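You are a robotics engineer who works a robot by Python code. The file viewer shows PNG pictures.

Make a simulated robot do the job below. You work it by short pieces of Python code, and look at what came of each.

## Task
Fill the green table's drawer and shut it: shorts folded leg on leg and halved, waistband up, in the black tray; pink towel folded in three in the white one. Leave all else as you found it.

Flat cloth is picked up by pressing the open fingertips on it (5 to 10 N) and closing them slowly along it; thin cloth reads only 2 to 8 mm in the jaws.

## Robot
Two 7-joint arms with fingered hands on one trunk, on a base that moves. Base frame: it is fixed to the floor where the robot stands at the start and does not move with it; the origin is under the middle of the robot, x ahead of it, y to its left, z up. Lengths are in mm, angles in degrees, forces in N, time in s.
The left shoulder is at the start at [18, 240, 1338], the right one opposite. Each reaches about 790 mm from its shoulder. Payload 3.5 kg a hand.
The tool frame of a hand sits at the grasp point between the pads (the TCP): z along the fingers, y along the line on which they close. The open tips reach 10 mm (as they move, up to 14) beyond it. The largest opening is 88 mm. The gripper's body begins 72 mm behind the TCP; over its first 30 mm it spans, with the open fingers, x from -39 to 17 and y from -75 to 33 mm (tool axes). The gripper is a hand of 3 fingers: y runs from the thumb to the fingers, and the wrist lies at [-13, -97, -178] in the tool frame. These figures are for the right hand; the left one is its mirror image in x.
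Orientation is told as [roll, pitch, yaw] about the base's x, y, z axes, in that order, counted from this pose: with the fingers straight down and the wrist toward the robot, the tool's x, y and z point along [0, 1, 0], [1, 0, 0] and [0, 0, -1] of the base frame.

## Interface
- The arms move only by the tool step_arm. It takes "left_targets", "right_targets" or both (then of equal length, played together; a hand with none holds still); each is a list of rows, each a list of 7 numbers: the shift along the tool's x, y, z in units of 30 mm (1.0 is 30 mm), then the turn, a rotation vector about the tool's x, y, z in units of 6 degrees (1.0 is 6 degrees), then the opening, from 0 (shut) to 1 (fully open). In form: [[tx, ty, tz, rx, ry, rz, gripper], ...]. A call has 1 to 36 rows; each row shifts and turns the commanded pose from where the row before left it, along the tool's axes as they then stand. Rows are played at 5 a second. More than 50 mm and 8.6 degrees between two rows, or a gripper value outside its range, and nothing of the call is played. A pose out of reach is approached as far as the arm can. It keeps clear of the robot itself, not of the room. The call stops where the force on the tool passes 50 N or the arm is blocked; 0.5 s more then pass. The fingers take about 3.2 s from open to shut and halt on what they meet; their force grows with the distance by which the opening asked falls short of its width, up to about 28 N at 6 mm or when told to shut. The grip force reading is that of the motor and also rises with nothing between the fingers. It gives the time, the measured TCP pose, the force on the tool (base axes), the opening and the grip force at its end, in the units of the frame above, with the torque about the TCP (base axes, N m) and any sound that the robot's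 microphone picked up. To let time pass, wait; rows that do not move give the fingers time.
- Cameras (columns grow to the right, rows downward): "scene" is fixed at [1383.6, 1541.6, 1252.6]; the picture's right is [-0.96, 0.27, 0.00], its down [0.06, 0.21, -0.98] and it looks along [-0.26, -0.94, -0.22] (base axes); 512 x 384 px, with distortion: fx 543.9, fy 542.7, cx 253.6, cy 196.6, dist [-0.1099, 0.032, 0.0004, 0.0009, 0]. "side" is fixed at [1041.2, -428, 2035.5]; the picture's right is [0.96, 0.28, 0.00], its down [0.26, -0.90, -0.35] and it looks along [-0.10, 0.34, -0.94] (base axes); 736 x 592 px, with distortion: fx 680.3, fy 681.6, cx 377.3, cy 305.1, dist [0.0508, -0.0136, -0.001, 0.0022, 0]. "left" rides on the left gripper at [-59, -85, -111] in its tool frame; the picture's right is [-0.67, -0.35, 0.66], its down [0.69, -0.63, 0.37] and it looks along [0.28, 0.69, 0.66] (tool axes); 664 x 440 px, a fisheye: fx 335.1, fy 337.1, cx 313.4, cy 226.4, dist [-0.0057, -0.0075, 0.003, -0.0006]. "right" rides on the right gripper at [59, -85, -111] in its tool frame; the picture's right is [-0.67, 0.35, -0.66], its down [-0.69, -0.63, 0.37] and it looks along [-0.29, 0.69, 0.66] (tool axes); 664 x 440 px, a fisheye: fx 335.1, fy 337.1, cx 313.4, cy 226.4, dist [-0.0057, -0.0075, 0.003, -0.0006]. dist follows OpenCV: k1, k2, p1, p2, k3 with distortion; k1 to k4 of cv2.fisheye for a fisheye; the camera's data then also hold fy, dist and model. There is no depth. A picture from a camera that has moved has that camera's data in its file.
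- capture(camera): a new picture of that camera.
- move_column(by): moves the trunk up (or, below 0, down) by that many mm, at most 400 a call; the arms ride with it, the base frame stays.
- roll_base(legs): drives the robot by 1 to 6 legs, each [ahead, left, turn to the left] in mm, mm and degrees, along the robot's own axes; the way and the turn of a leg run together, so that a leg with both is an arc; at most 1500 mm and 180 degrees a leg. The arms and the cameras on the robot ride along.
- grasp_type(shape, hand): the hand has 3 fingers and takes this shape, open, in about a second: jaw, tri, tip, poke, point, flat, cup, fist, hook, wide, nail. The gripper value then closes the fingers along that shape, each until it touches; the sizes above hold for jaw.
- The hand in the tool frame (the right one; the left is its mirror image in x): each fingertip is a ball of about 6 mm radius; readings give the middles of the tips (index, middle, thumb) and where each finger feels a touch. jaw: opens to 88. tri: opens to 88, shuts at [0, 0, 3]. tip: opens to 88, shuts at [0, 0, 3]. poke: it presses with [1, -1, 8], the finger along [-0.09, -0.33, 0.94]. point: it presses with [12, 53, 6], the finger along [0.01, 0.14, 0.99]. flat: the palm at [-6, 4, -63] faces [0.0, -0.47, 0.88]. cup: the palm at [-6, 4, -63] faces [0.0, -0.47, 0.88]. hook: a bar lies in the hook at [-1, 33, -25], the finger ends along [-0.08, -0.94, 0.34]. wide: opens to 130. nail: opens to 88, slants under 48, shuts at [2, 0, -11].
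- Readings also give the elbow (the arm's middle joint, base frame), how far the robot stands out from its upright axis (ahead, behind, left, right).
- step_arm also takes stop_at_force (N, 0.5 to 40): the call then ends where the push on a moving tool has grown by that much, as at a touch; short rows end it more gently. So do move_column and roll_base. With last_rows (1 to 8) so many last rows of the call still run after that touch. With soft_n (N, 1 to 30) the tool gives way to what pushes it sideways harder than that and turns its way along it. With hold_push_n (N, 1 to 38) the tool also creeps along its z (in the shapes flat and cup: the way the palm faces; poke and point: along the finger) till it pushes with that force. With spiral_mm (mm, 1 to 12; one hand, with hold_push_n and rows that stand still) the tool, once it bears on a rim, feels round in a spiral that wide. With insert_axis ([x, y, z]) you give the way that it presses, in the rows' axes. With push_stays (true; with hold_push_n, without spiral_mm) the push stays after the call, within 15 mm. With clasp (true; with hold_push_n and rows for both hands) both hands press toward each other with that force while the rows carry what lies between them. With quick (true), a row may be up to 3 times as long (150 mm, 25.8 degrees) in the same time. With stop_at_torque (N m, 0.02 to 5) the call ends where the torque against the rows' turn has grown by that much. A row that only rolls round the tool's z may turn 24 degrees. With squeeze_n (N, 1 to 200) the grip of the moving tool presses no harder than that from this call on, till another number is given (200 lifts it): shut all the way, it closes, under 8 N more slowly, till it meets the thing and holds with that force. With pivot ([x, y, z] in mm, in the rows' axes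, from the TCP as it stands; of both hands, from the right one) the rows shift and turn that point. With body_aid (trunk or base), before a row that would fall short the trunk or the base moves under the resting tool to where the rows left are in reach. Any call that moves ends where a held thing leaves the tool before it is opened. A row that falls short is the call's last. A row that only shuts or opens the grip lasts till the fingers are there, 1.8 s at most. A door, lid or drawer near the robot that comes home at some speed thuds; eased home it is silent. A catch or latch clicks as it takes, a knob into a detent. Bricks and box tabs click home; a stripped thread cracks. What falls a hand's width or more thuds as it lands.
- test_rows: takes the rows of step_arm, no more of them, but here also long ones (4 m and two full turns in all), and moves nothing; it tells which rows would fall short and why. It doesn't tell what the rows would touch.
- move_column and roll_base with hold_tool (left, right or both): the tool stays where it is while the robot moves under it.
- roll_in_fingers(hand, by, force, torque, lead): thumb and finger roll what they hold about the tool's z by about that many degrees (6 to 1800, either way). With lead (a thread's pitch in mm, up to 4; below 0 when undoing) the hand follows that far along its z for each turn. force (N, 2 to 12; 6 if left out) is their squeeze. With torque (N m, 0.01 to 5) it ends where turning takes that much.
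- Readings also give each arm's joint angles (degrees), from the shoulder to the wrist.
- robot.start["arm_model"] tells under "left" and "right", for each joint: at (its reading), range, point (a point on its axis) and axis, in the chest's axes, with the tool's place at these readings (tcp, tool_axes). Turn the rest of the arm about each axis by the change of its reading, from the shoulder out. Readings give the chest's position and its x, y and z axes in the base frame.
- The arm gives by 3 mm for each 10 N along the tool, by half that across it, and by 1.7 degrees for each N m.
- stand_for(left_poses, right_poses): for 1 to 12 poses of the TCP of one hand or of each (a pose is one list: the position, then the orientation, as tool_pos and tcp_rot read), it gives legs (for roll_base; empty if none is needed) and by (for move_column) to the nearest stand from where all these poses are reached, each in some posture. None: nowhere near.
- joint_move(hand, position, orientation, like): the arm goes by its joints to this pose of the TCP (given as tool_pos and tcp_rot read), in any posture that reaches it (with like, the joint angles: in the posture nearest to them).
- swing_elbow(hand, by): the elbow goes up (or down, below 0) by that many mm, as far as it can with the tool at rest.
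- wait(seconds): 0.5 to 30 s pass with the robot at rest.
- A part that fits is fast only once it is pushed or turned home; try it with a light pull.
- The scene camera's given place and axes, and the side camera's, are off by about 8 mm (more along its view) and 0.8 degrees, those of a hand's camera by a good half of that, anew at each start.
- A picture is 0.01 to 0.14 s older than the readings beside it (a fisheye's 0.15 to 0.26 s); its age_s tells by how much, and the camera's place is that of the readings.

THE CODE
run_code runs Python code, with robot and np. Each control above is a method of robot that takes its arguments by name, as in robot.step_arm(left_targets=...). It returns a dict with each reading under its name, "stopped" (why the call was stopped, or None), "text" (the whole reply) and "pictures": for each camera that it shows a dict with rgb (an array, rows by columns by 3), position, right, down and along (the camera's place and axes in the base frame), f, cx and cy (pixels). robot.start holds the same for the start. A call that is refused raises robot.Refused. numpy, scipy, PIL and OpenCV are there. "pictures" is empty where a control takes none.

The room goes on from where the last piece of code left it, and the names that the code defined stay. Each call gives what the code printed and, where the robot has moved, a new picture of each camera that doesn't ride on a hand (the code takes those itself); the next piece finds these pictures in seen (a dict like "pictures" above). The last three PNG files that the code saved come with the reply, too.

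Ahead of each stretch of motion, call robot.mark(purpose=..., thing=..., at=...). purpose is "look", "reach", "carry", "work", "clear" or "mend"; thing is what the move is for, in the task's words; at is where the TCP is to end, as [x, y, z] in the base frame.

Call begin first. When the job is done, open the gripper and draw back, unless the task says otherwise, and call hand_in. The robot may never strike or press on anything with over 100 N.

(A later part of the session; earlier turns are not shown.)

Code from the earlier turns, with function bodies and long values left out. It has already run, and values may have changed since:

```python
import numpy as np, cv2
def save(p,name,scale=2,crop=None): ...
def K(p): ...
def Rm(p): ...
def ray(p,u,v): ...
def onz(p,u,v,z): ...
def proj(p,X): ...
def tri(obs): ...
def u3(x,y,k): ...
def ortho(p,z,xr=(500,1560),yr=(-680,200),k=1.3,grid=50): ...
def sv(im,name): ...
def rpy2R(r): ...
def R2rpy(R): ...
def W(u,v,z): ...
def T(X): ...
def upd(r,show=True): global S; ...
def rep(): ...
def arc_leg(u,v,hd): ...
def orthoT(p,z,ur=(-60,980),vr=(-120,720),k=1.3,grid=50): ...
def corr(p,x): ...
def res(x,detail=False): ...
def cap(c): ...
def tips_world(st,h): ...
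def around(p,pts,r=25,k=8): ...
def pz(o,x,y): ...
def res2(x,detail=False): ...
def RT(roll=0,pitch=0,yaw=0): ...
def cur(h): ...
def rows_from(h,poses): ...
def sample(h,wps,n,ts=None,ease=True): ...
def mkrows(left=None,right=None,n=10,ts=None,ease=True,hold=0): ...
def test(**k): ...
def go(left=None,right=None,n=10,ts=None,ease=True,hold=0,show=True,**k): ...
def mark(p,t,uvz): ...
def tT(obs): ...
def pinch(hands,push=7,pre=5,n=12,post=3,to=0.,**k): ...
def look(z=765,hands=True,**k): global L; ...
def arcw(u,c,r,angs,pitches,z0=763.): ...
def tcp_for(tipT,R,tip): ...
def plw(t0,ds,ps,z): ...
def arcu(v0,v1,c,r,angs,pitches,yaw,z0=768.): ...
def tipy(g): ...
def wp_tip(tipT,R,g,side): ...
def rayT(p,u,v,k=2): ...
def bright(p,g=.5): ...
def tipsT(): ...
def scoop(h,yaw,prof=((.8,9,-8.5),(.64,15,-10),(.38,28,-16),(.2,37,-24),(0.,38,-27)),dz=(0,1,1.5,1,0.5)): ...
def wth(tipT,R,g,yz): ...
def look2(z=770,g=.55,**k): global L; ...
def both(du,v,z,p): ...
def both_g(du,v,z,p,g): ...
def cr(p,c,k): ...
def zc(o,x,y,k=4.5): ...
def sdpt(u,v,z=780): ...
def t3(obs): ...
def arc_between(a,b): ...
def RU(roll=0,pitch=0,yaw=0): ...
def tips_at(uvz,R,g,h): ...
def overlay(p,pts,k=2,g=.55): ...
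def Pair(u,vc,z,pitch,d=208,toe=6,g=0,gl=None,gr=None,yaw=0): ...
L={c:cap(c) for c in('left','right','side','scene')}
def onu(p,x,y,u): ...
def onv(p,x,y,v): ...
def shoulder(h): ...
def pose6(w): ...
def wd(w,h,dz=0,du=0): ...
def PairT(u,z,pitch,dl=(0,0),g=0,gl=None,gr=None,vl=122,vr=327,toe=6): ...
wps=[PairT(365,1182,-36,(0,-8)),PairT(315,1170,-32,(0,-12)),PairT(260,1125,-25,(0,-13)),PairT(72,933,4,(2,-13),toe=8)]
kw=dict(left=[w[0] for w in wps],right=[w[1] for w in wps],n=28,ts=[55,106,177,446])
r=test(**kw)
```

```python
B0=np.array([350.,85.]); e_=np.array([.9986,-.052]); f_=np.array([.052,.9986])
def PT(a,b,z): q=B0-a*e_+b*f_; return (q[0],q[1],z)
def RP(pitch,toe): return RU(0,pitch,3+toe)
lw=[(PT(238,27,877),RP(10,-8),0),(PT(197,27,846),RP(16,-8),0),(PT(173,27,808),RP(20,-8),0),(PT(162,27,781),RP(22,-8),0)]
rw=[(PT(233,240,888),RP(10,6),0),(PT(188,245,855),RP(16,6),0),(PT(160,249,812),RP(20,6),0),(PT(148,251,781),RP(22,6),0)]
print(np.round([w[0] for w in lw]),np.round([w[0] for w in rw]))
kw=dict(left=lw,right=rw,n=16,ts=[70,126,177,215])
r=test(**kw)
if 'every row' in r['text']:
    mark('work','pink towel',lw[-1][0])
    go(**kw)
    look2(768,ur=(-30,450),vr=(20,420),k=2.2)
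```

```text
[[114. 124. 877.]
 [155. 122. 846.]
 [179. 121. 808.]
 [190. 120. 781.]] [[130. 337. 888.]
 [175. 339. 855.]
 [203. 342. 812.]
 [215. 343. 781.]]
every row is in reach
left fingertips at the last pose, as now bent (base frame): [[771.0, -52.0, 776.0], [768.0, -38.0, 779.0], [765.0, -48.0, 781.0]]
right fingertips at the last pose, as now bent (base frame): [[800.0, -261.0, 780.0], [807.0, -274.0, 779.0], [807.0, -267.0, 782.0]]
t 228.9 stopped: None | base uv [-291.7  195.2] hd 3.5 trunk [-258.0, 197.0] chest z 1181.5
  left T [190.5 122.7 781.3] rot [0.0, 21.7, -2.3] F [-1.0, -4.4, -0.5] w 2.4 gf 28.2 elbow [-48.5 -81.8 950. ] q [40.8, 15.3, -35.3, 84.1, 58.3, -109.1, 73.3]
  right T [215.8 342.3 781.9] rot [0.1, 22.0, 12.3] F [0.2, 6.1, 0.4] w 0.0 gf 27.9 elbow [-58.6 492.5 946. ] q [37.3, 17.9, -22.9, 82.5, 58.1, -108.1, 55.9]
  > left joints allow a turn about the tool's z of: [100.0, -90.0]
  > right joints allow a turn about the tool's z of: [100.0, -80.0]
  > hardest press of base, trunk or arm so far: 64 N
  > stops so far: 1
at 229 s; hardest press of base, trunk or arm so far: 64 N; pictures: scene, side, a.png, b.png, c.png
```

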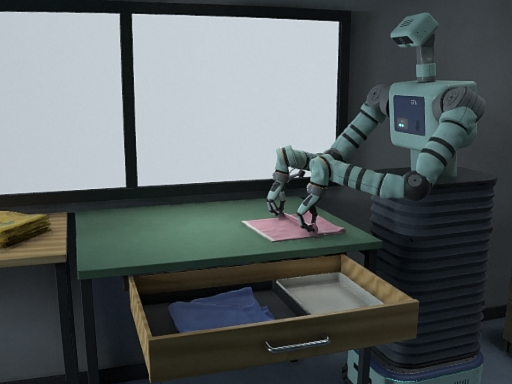

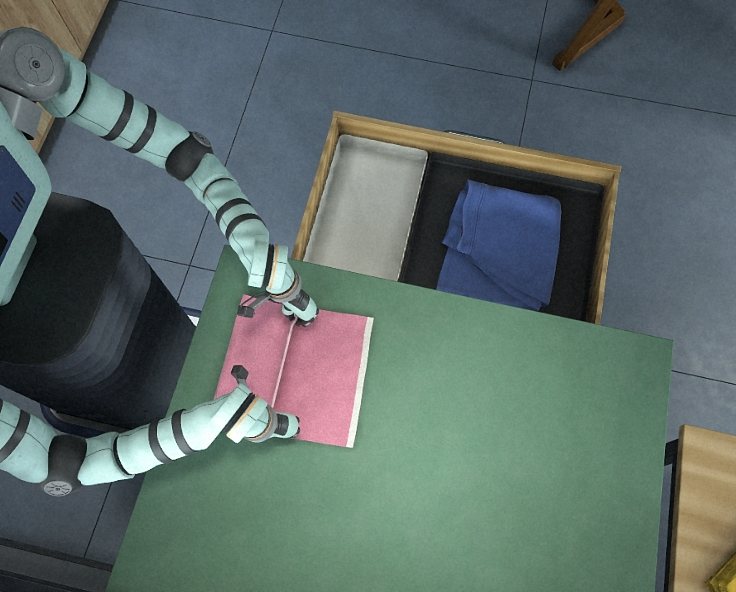

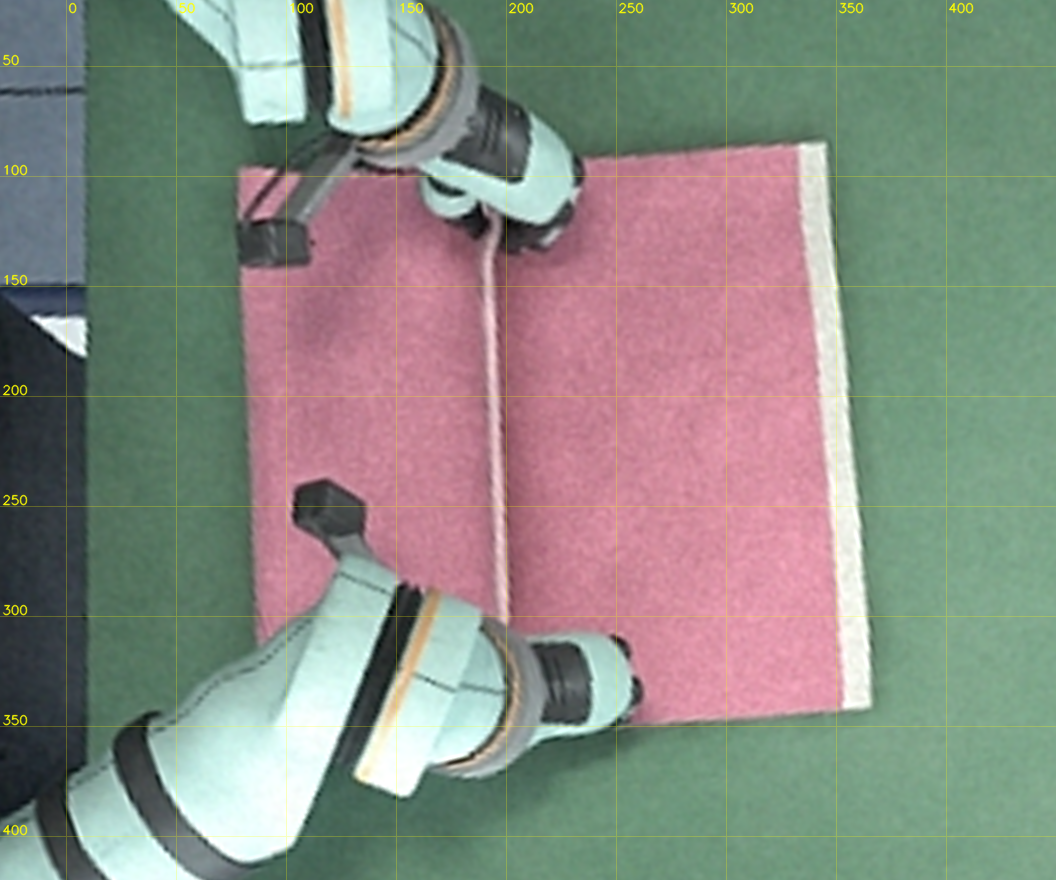

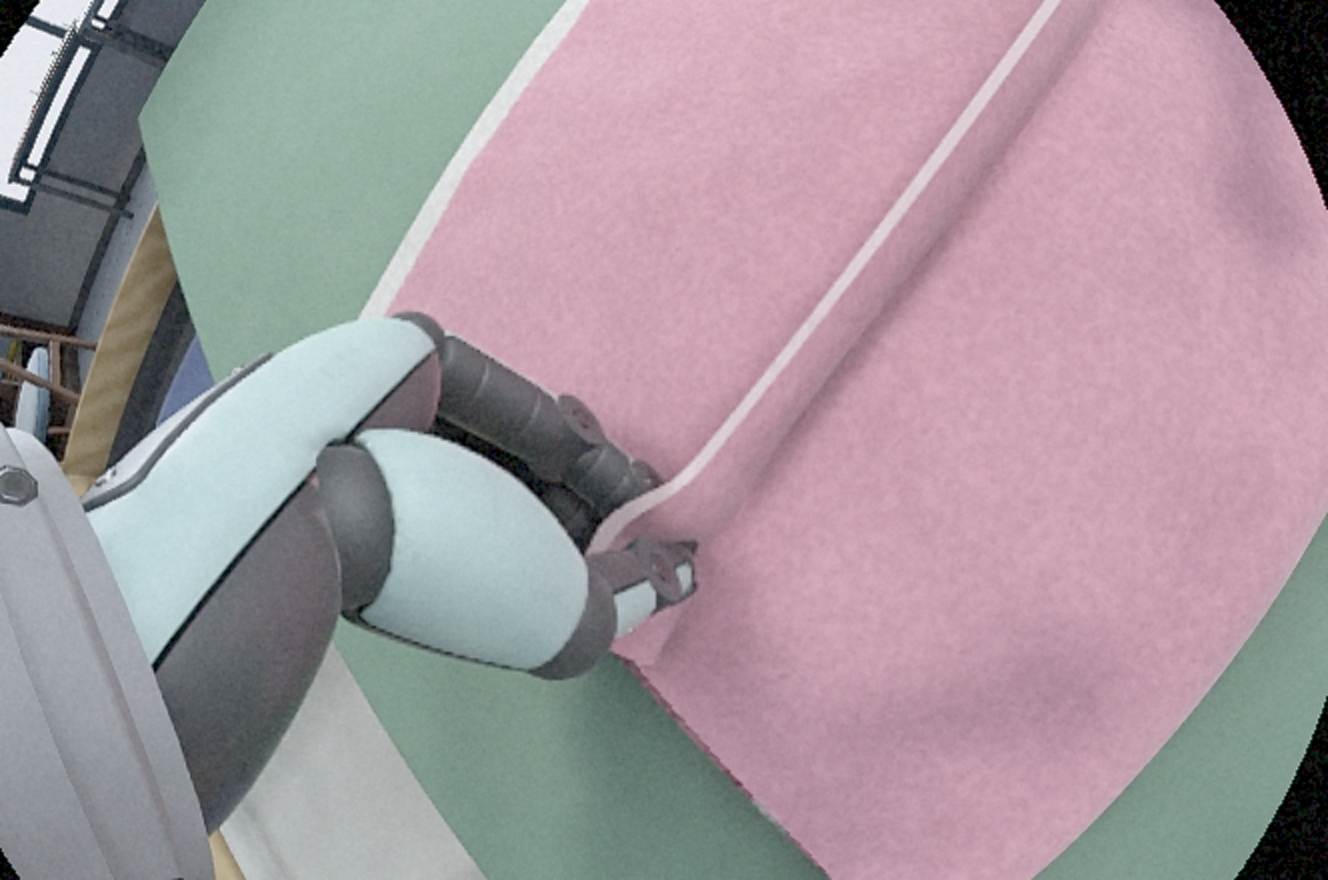

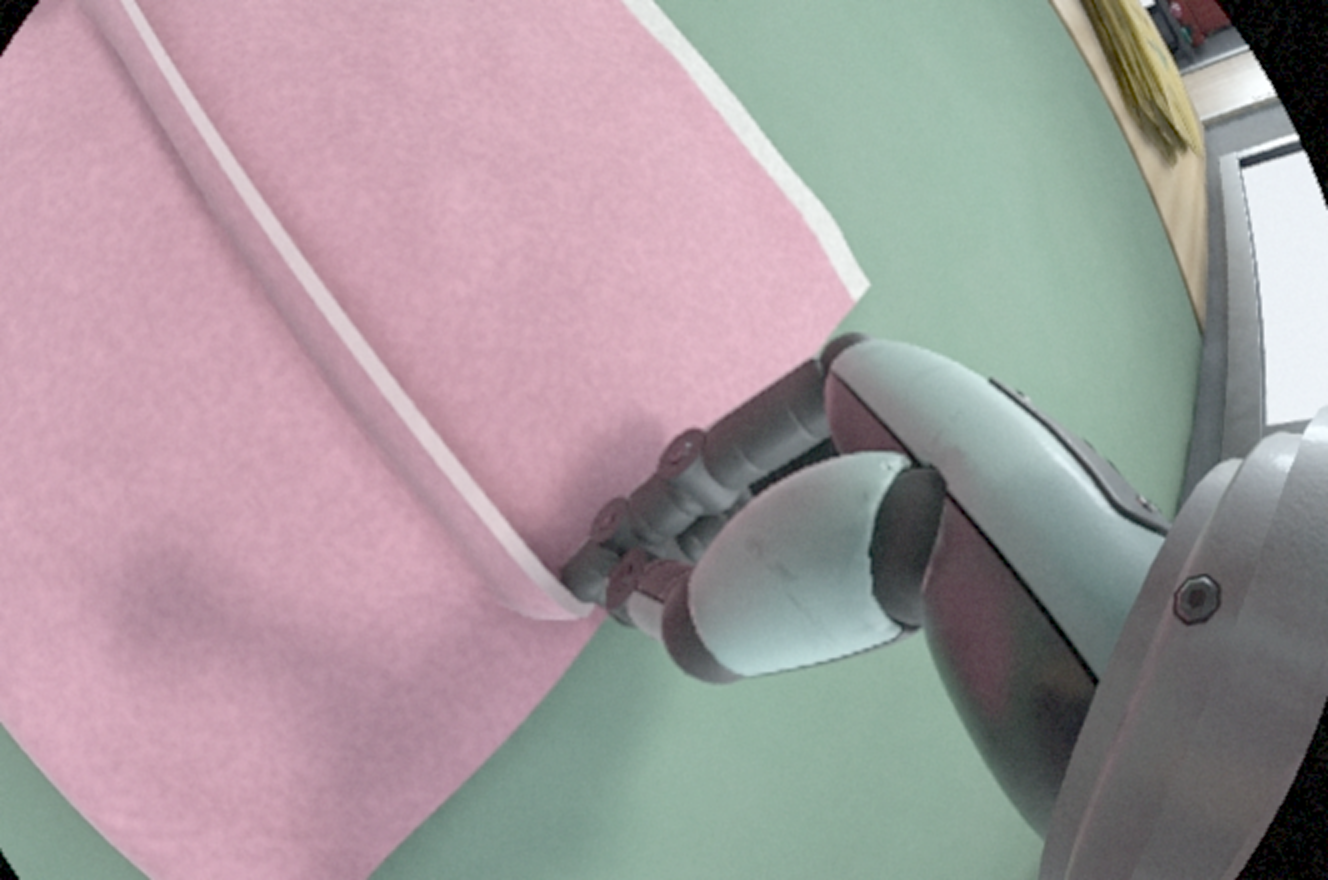

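```python
def chain(left,right,n=30,**k):
    r=robot.test_rows(**mkrows(left=left,right=right,n=n,ease=False,**k)); return r['text'].split('fingertips')[0][:500]
RL=lambda p,toe=8: RU(0,p,3-toe); RR=lambda p,toe=6: RU(0,p,3+toe)
relL=[((193,122,781),RL(17),.24),wp_tip((200,121,777.5),RL(3),.36,-1),wp_tip((222,119,779),RL(0),.42,-1),((300,111,800),RL(1),.42),((337,108,795),RL(2,6),.42)]
relR=[((217,342,781),RR(17),.24),wp_tip((214,340,777.5),RR(3),.36,-1),wp_tip((234,337,779),RR(0),.42,-1),((318,325,800),RR(1,4),.42),((355,320,795),RR(2,4),.42)]
print(chain(relL,relR))
for pe in (6,10,14):
    print(pe,chain(relL+[((337,108,771),RL(2,6),.42),((326,108,771),RL(pe,6),0)],relR+[((355,320,771),RR(2,4),.42),((344,320,771),RR(pe,4),0)],n=36))
```

```text
every row is in reach
left 
6 every row is in reach
left 
10 every row is in reach
left 
14 every row is in reach
left
at 229 s; hardest press of base, trunk or arm so far: 64 N; pictures: scene, side
```

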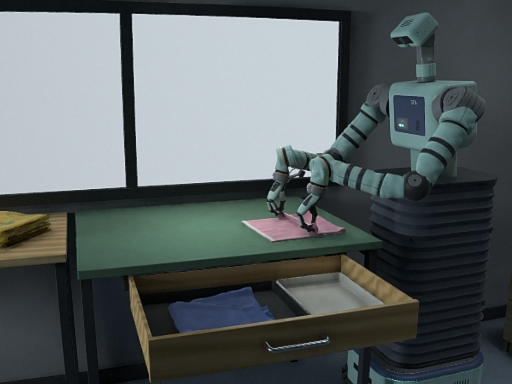

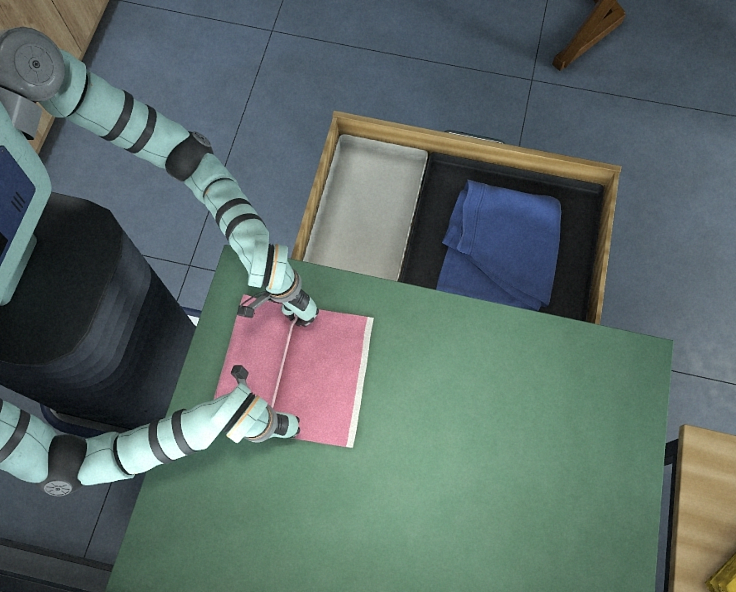

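```python
mark('reach','pink towel',relL[-1][0])
kw=dict(left=relL,right=relR,n=23,ts=[5,10,13,19,23],ease=False)
r=test(**kw)
if 'every row' in r['text']:
    go(**kw); tipsT()
    look2(766,ur=(-30,450),vr=(20,420),k=2.2)
```

```text
every row is in reach
left fingertips at the last pose, as now bent (base frame): [[918.0, -28.0, 791.0], [914.0, -14.0, 793.0], [911.0, -25.0, 794.0]]
right fingertips at the last pose, as now bent (base frame): [[939.0, -232.0, 794.0], [945.0, -244.0, 794.0], [944.0, -238.0, 796.0]]
t 234.4 stopped: None | base uv [-291.7  195.2] hd 3.5 trunk [-258.0, 197.0] chest z 1181.5
  left T [337.  105.6 795. ] rot [0.0, 2.1, 0.4] F [-0.4, 2.0, -1.2] w 36.3 gf 0.0 elbow [   1.6  -65.  1000. ] q [53.9, 15.5, -37.5, 59.4, 39.6, -72.5, 58.8]
  right T [354.7 321.5 795.1] rot [-0.2, 1.9, 10.4] F [-0.7, -1.5, -0.6] w 37.4 gf 0.0 elbow [ -1.5 457.6 994. ] q [52.0, 14.9, -26.0, 55.9, 38.7, -69.0, 41.6]
  > left joints allow a turn about the tool's z of: [60.0, -50.0]
  > right joints allow a turn about the tool's z of: [50.0, -50.0]
  > hardest press of base, trunk or arm so far: 64 N
  > stops so far: 1
left [array([360.6, 111. , 790.2]), array([360.6,  97.2, 790. ]), array([312.3, 104. , 793.2])]
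right [array([378.6, 313.7, 791.3]), array([380.9, 328.5, 791.6]), array([329.9, 324.5, 794.1])]
at 234 s; hardest press of base, trunk or arm so far: 64 N; pictures: scene, side, a.png, b.png, c.png
```

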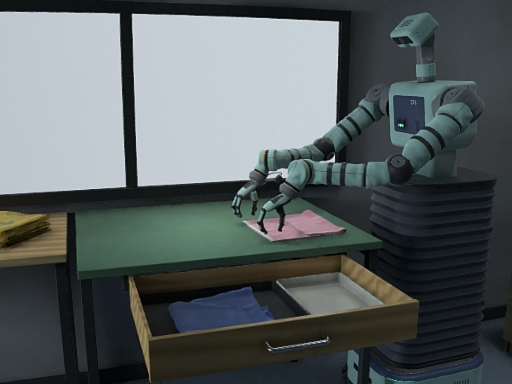

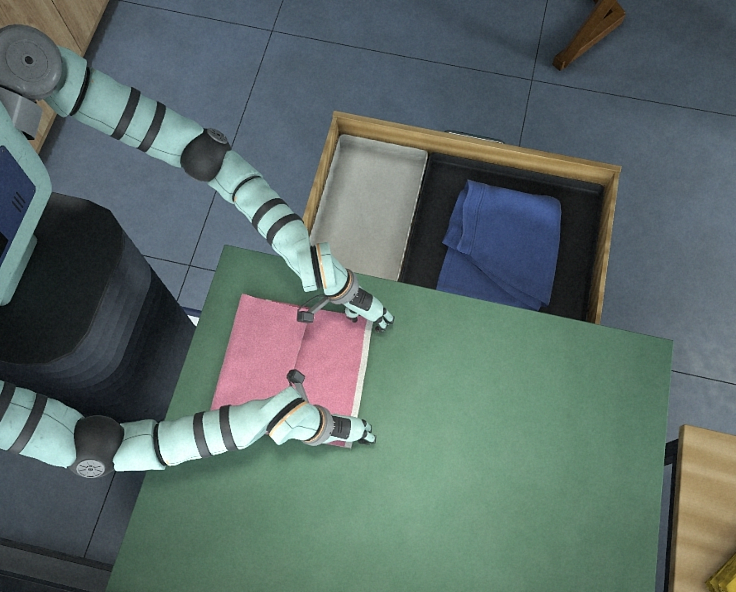

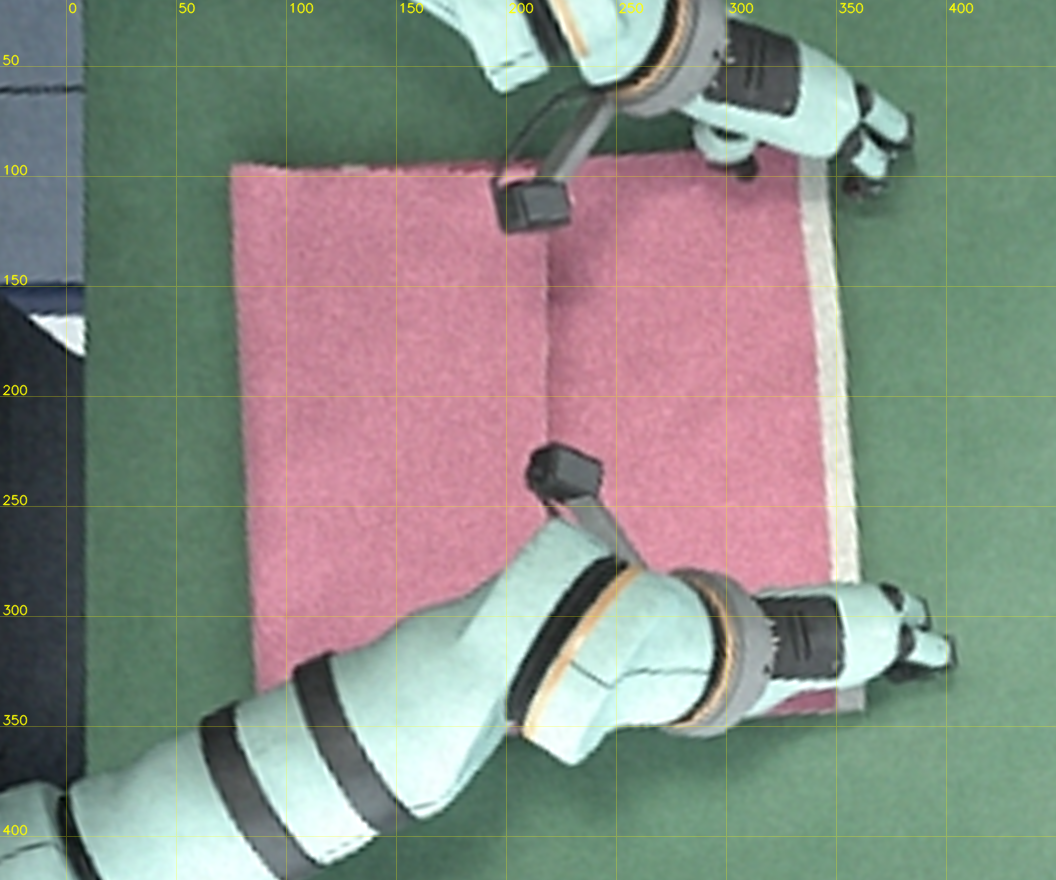

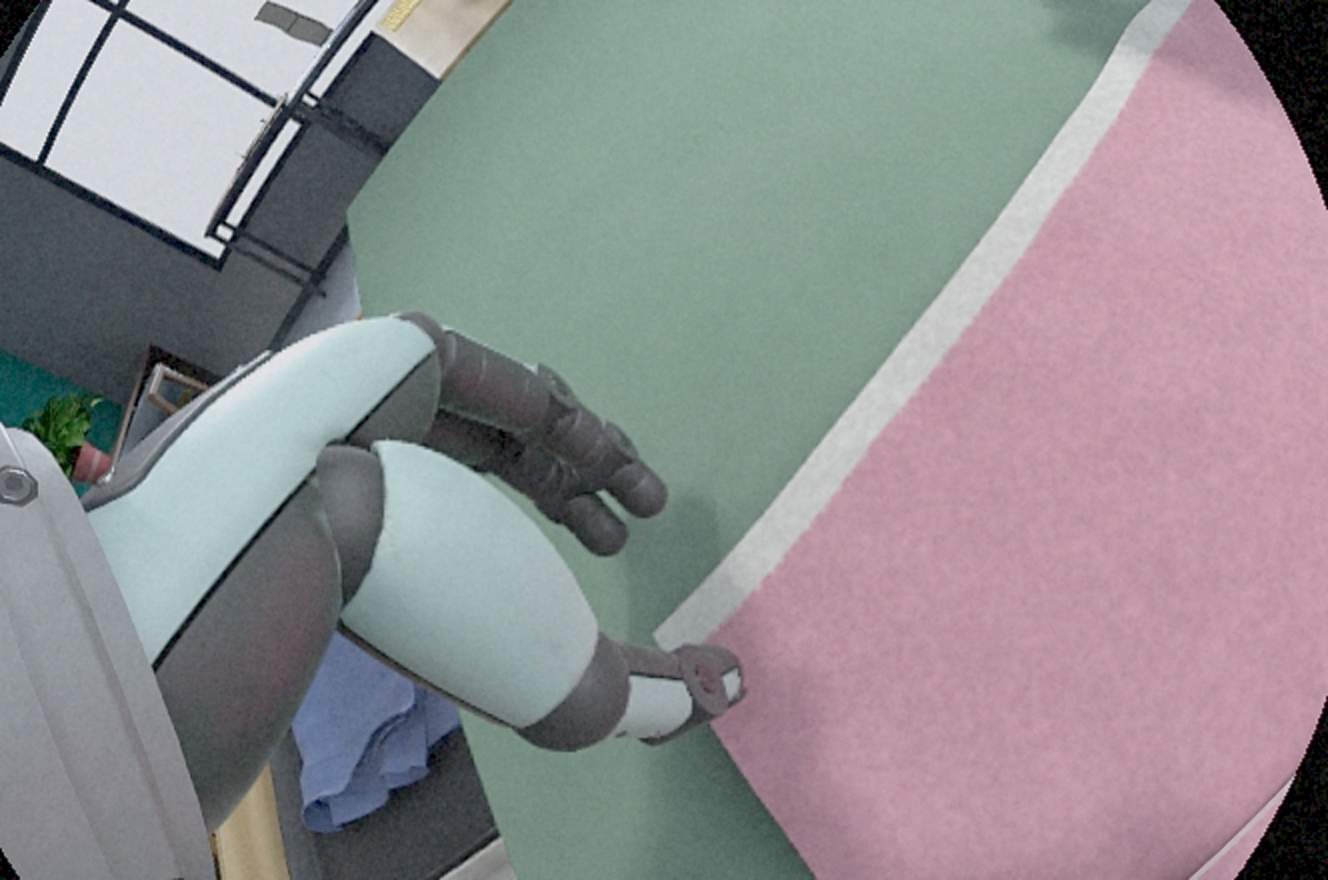

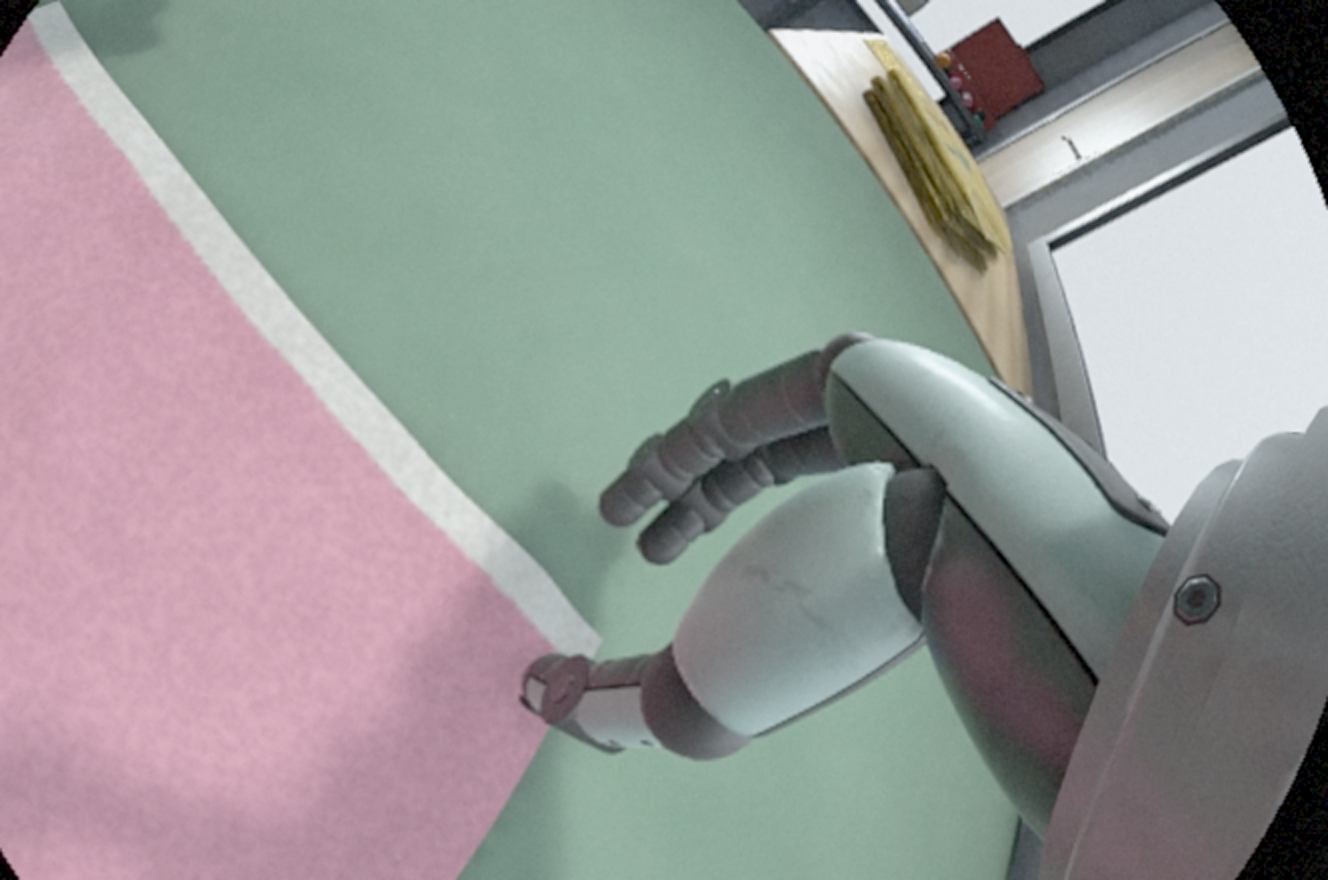

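```python
f=lambda c,x,y,z: np.round(T(onz(L[c],*u3(x,y,2),z)),1)
print('B',f('left',655,637,764),f('right',60,2,764),'C',f('right',602,640,764))
print('edge',f('left',800,470,764),f('left',1100,75,764),f('right',500,530,764),f('right',200,165,764))
print('sides',f('left',815,875,764),f('right',465,875,764))
print('flap edge',f('left',1190,878,769),f('left',1288,782,769))
save(bright(L['scene'],.8),'a.png',8,crop=(225,185,365,255))
sv(orthoT(L['side'],768,ur=(50,400),vr=(60,380),k=3.2,grid=50),'b.png')
```

```text
B [346.2  80.6 764. ] [347.5  81.2 764. ] C [365.8 343.9 764. ]
edge [352.1 139.9 764. ] [363.9 289.4 764. ] [364.8 301.7 764. ] [360.  171.1 764. ]
sides [269.1  86.  764. ] [291.2 349.5 764. ]
flap edge [219.2 151.4 769. ] [219.5 176.4 769. ]
at 234 s; hardest press of base, trunk or arm so far: 64 N; pictures: a.png, b.png
```

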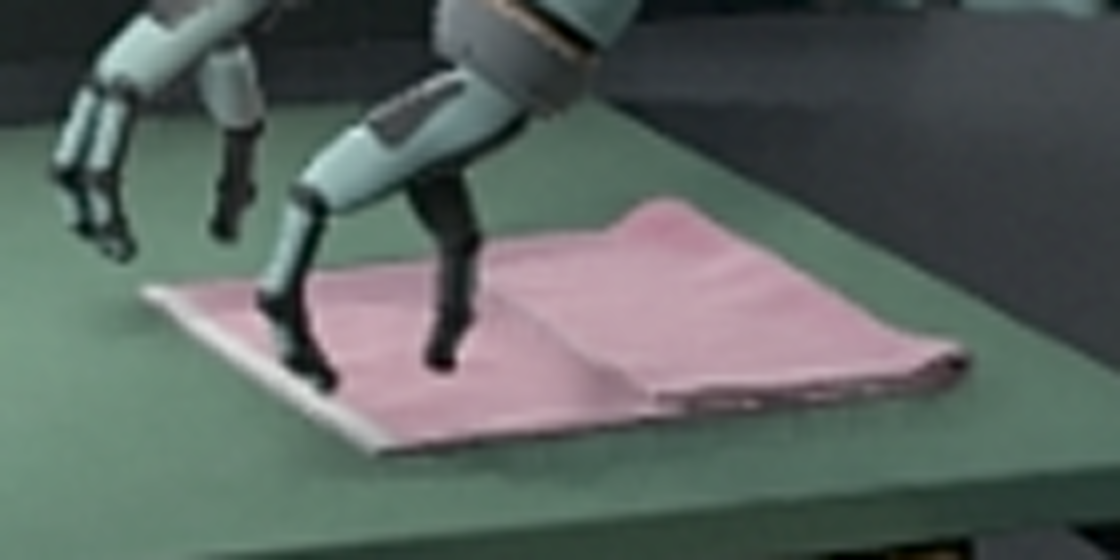

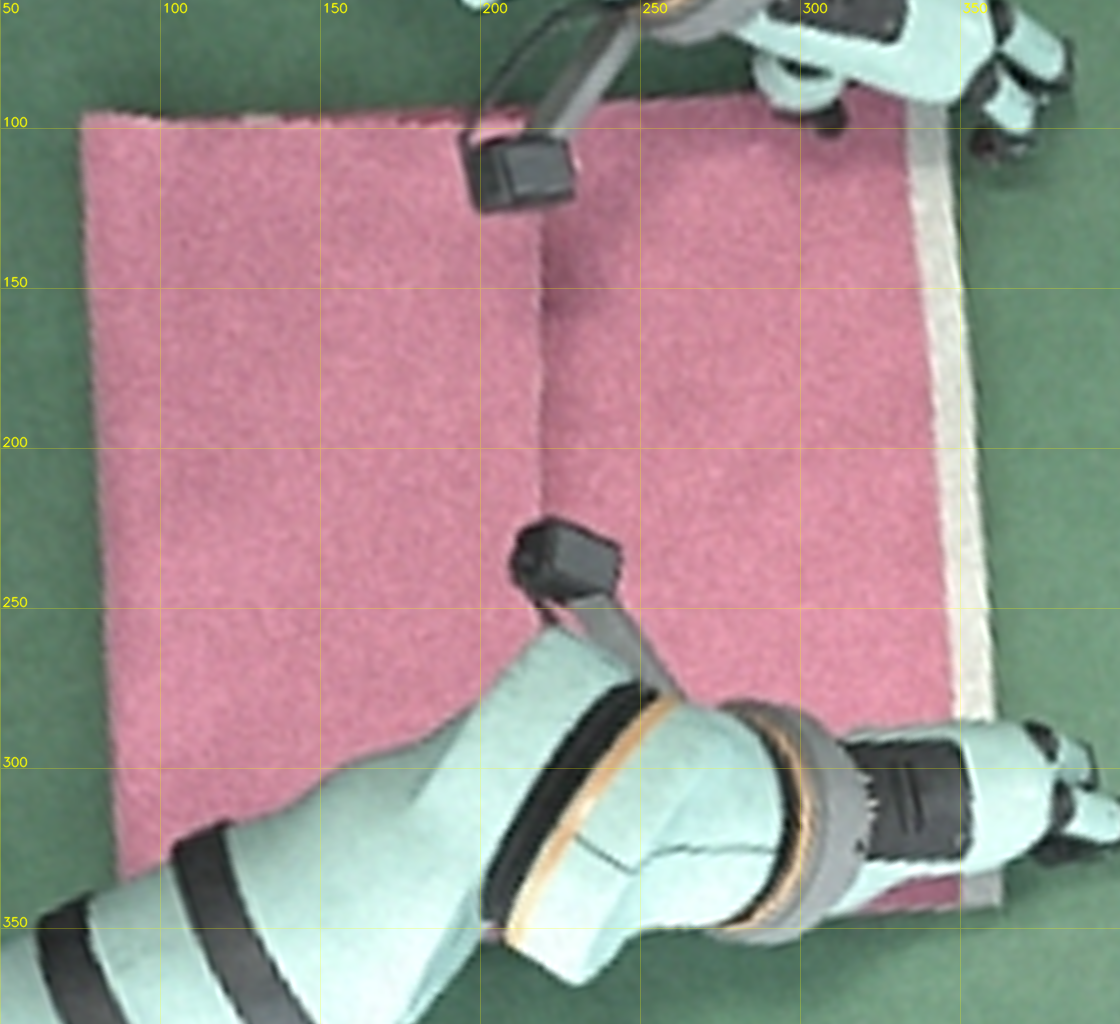

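```python
kw=dict(left=[((337,105,773),RL(2,6),.42)],right=[((354,321,773),RR(2,4),.42)],n=4)
r=test(**kw)
if 'every row' in r['text']:
    mark('reach','pink towel',(337,105,771))
    go(**kw,show=False)
    upd(robot.step_arm(left_targets=[[0,0,0,0,0,0,.42]]*5,right_targets=[[0,0,0,0,0,0,.42]]*5,hold_push_n=7)); tipsT()
    look2(766,ur=(-30,450),vr=(20,420),k=2.2)
```

```text
every row is in reach
left fingertips at the last pose, as now bent (base frame): [[934.0, -26.0, 769.0], [934.0, -11.0, 768.0], [885.0, -22.0, 771.0]]
right fingertips at the last pose, as now bent (base frame): [[963.0, -228.0, 769.0], [965.0, -242.0, 769.0], [914.0, -241.0, 772.0]]
t 237.1 stopped: None | base uv [-291.7  195.2] hd 3.5 trunk [-258.0, 197.0] chest z 1181.6
  left T [336.4 104.5 770.8] rot [0.0, 2.1, 0.4] F [0.9, 1.3, 4.6] w 36.7 gf 0.2 elbow [  0.2 -58.1 997. ] q [53.8, 14.1, -38.8, 54.0, 37.3, -66.6, 56.9]
  right T [354.4 320.4 770.7] rot [-0.1, 2.0, 9.9] F [0.4, -0.7, 8.0] w 35.9 gf 0.0 elbow [ -0.  448.7 995. ] q [52.6, 13.4, -27.1, 49.6, 36.6, -62.9, 39.9]
  > left joints allow a turn about the tool's z of: [50.0, -40.0]
  > right joints allow a turn about the tool's z of: [50.0, -40.0]
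  > hardest press of base, trunk or arm so far: 64 N
  > stops so far: 1
left [array([360., 110., 766.]), array([360.5,  96.2, 767. ]), array([311.2, 104. , 768.9])]
right [array([376.8, 312.6, 767.6]), array([379. , 325.3, 767.5]), array([329.7, 323.9, 768.3])]
at 237 s; hardest press of base, trunk or arm so far: 64 N; pictures: scene, side, a.png, b.png, c.png
```

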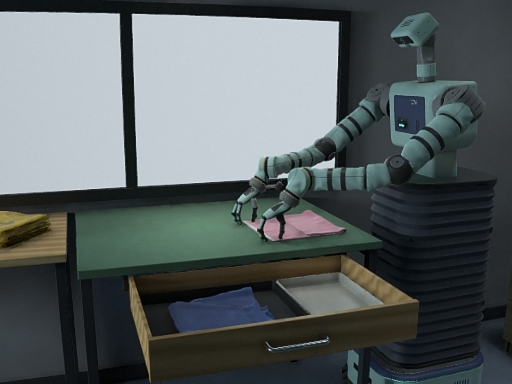

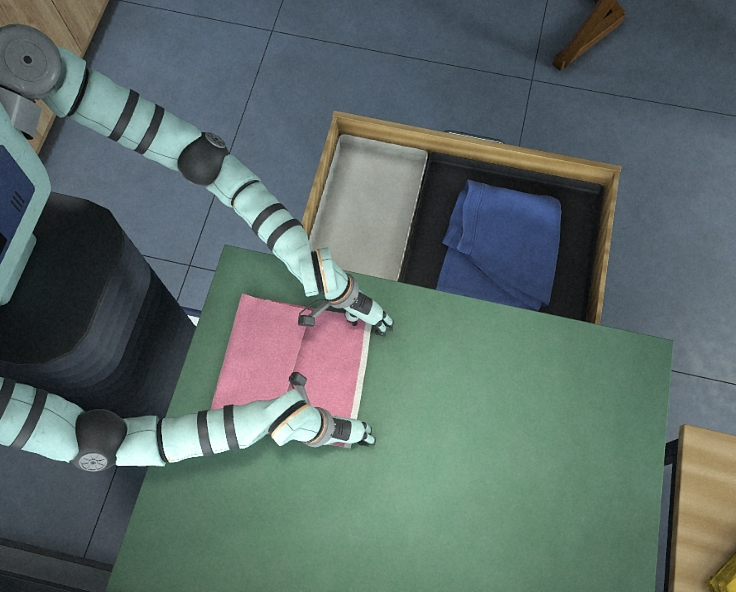

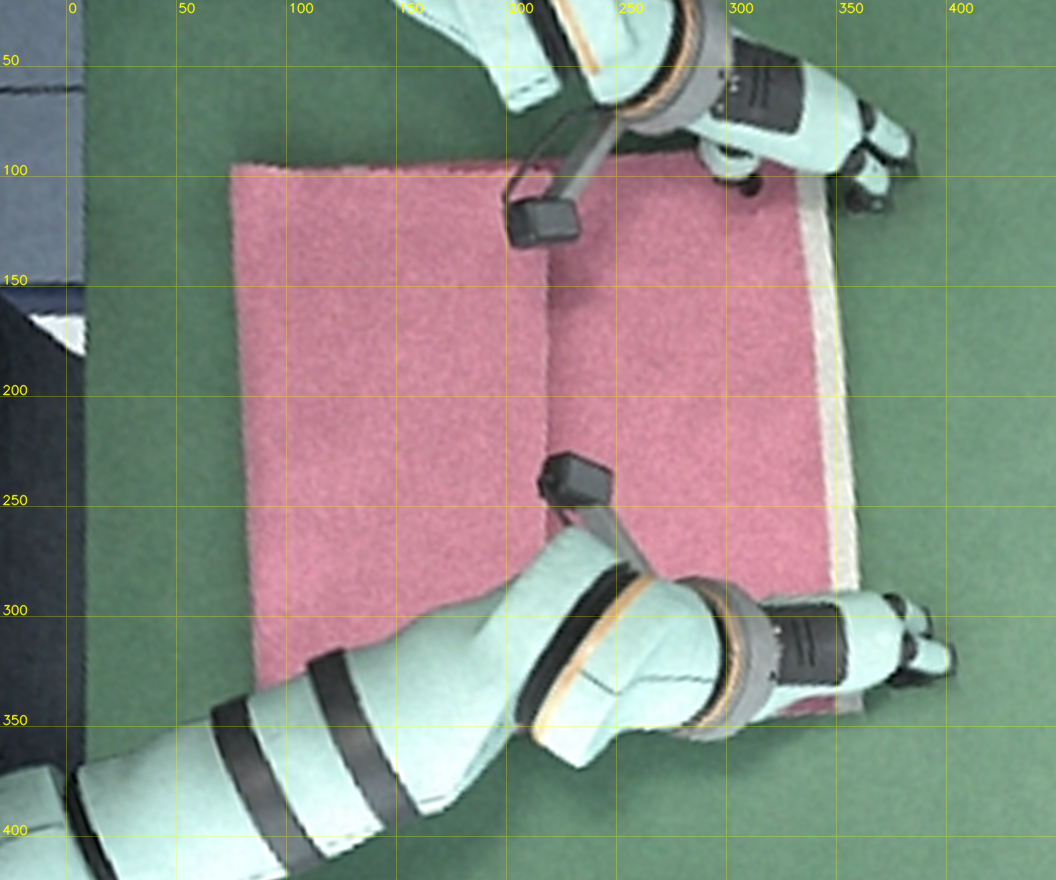

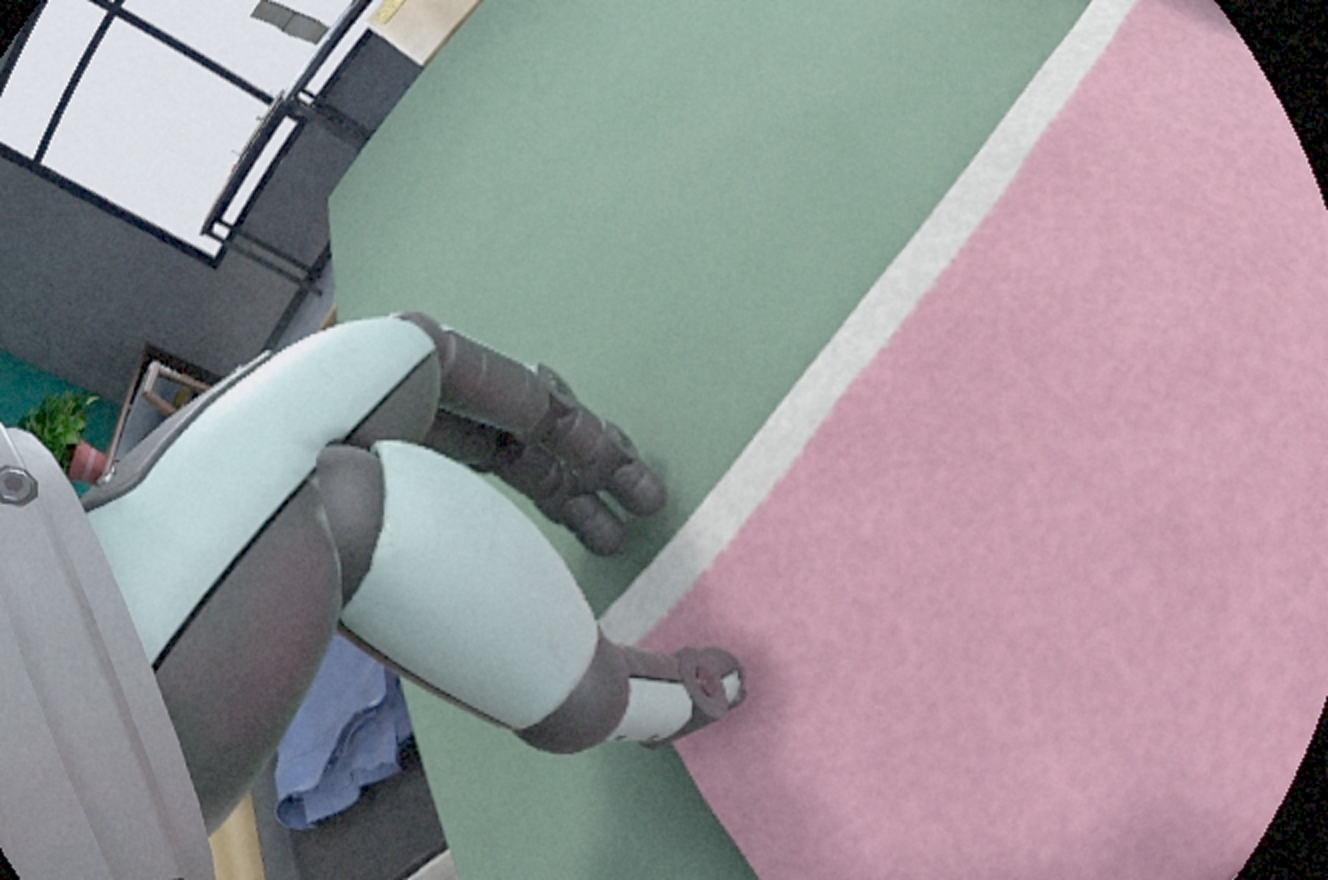

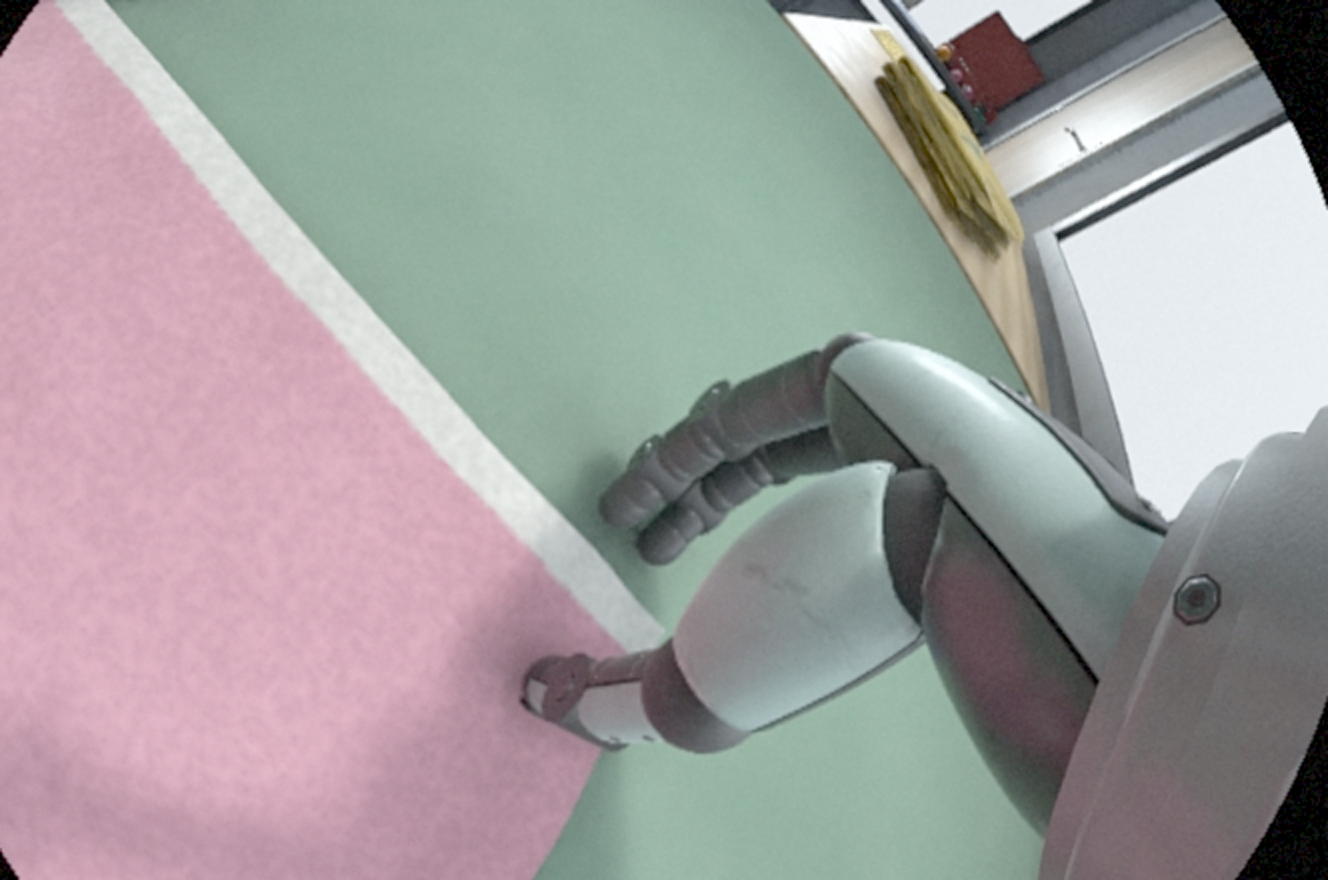

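```python
kw=dict(left=[((323,104.3,770.2),RL(9,6),0)],right=[((341,322,770.4),RR(9,4),0)],n=14,ease=False,hold=3)
r=test(**kw)
if 'every row' in r['text']:
    mark('work','pink towel',(323,104,770))
    go(**kw); tipsT()
    look2(766,ur=(-30,450),vr=(20,420),k=2.2)
```

```text
every row is in reach
left fingertips at the last pose, as now bent (base frame): [[920.0, -26.0, 761.0], [920.0, -12.0, 761.0], [871.0, -22.0, 769.0]]
right fingertips at the last pose, as now bent (base frame): [[947.0, -230.0, 760.0], [950.0, -244.0, 760.0], [900.0, -244.0, 768.0]]
t 241.0 stopped: None | base uv [-291.7  195.3] hd 3.5 trunk [-258.0, 197.0] chest z 1181.6
  left T [323.6 104.7 771.3] rot [-0.1, 9.0, 0.4] F [1.5, -1.0, 6.3] w 2.4 gf 27.7 elbow [   5.8  -50.8 1003. ] q [55.4, 13.1, -36.5, 51.8, 44.3, -73.7, 54.8]
  right T [340.9 322.6 769.7] rot [0.2, 8.7, 10.0] F [1.6, 0.1, 4.7] w 5.5 gf 27.9 elbow [   5.2  444.  1002. ] q [54.3, 12.7, -25.3, 47.3, 42.1, -70.5, 39.0]
  > right_touch: [[4.7, 8.2, 9.0], -, -]
  > left joints allow a turn about the tool's z of: [50.0, -40.0]
  > right joints allow a turn about the tool's z of: [40.0, -30.0]
  > hardest press of base, trunk or arm so far: 64 N
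  > stops so far: 1
left [array([329.8, 110.2, 766.8]), array([329.5,  94.1, 768.5]), array([319.9, 102.7, 771.1])]
right [array([347. , 316.5, 766.6]), array([349.6, 331.8, 766.1]), array([336.1, 321.6, 770.5])]
at 241 s; hardest press of base, trunk or arm so far: 64 N; pictures: scene, side, a.png, b.png, c.png
```

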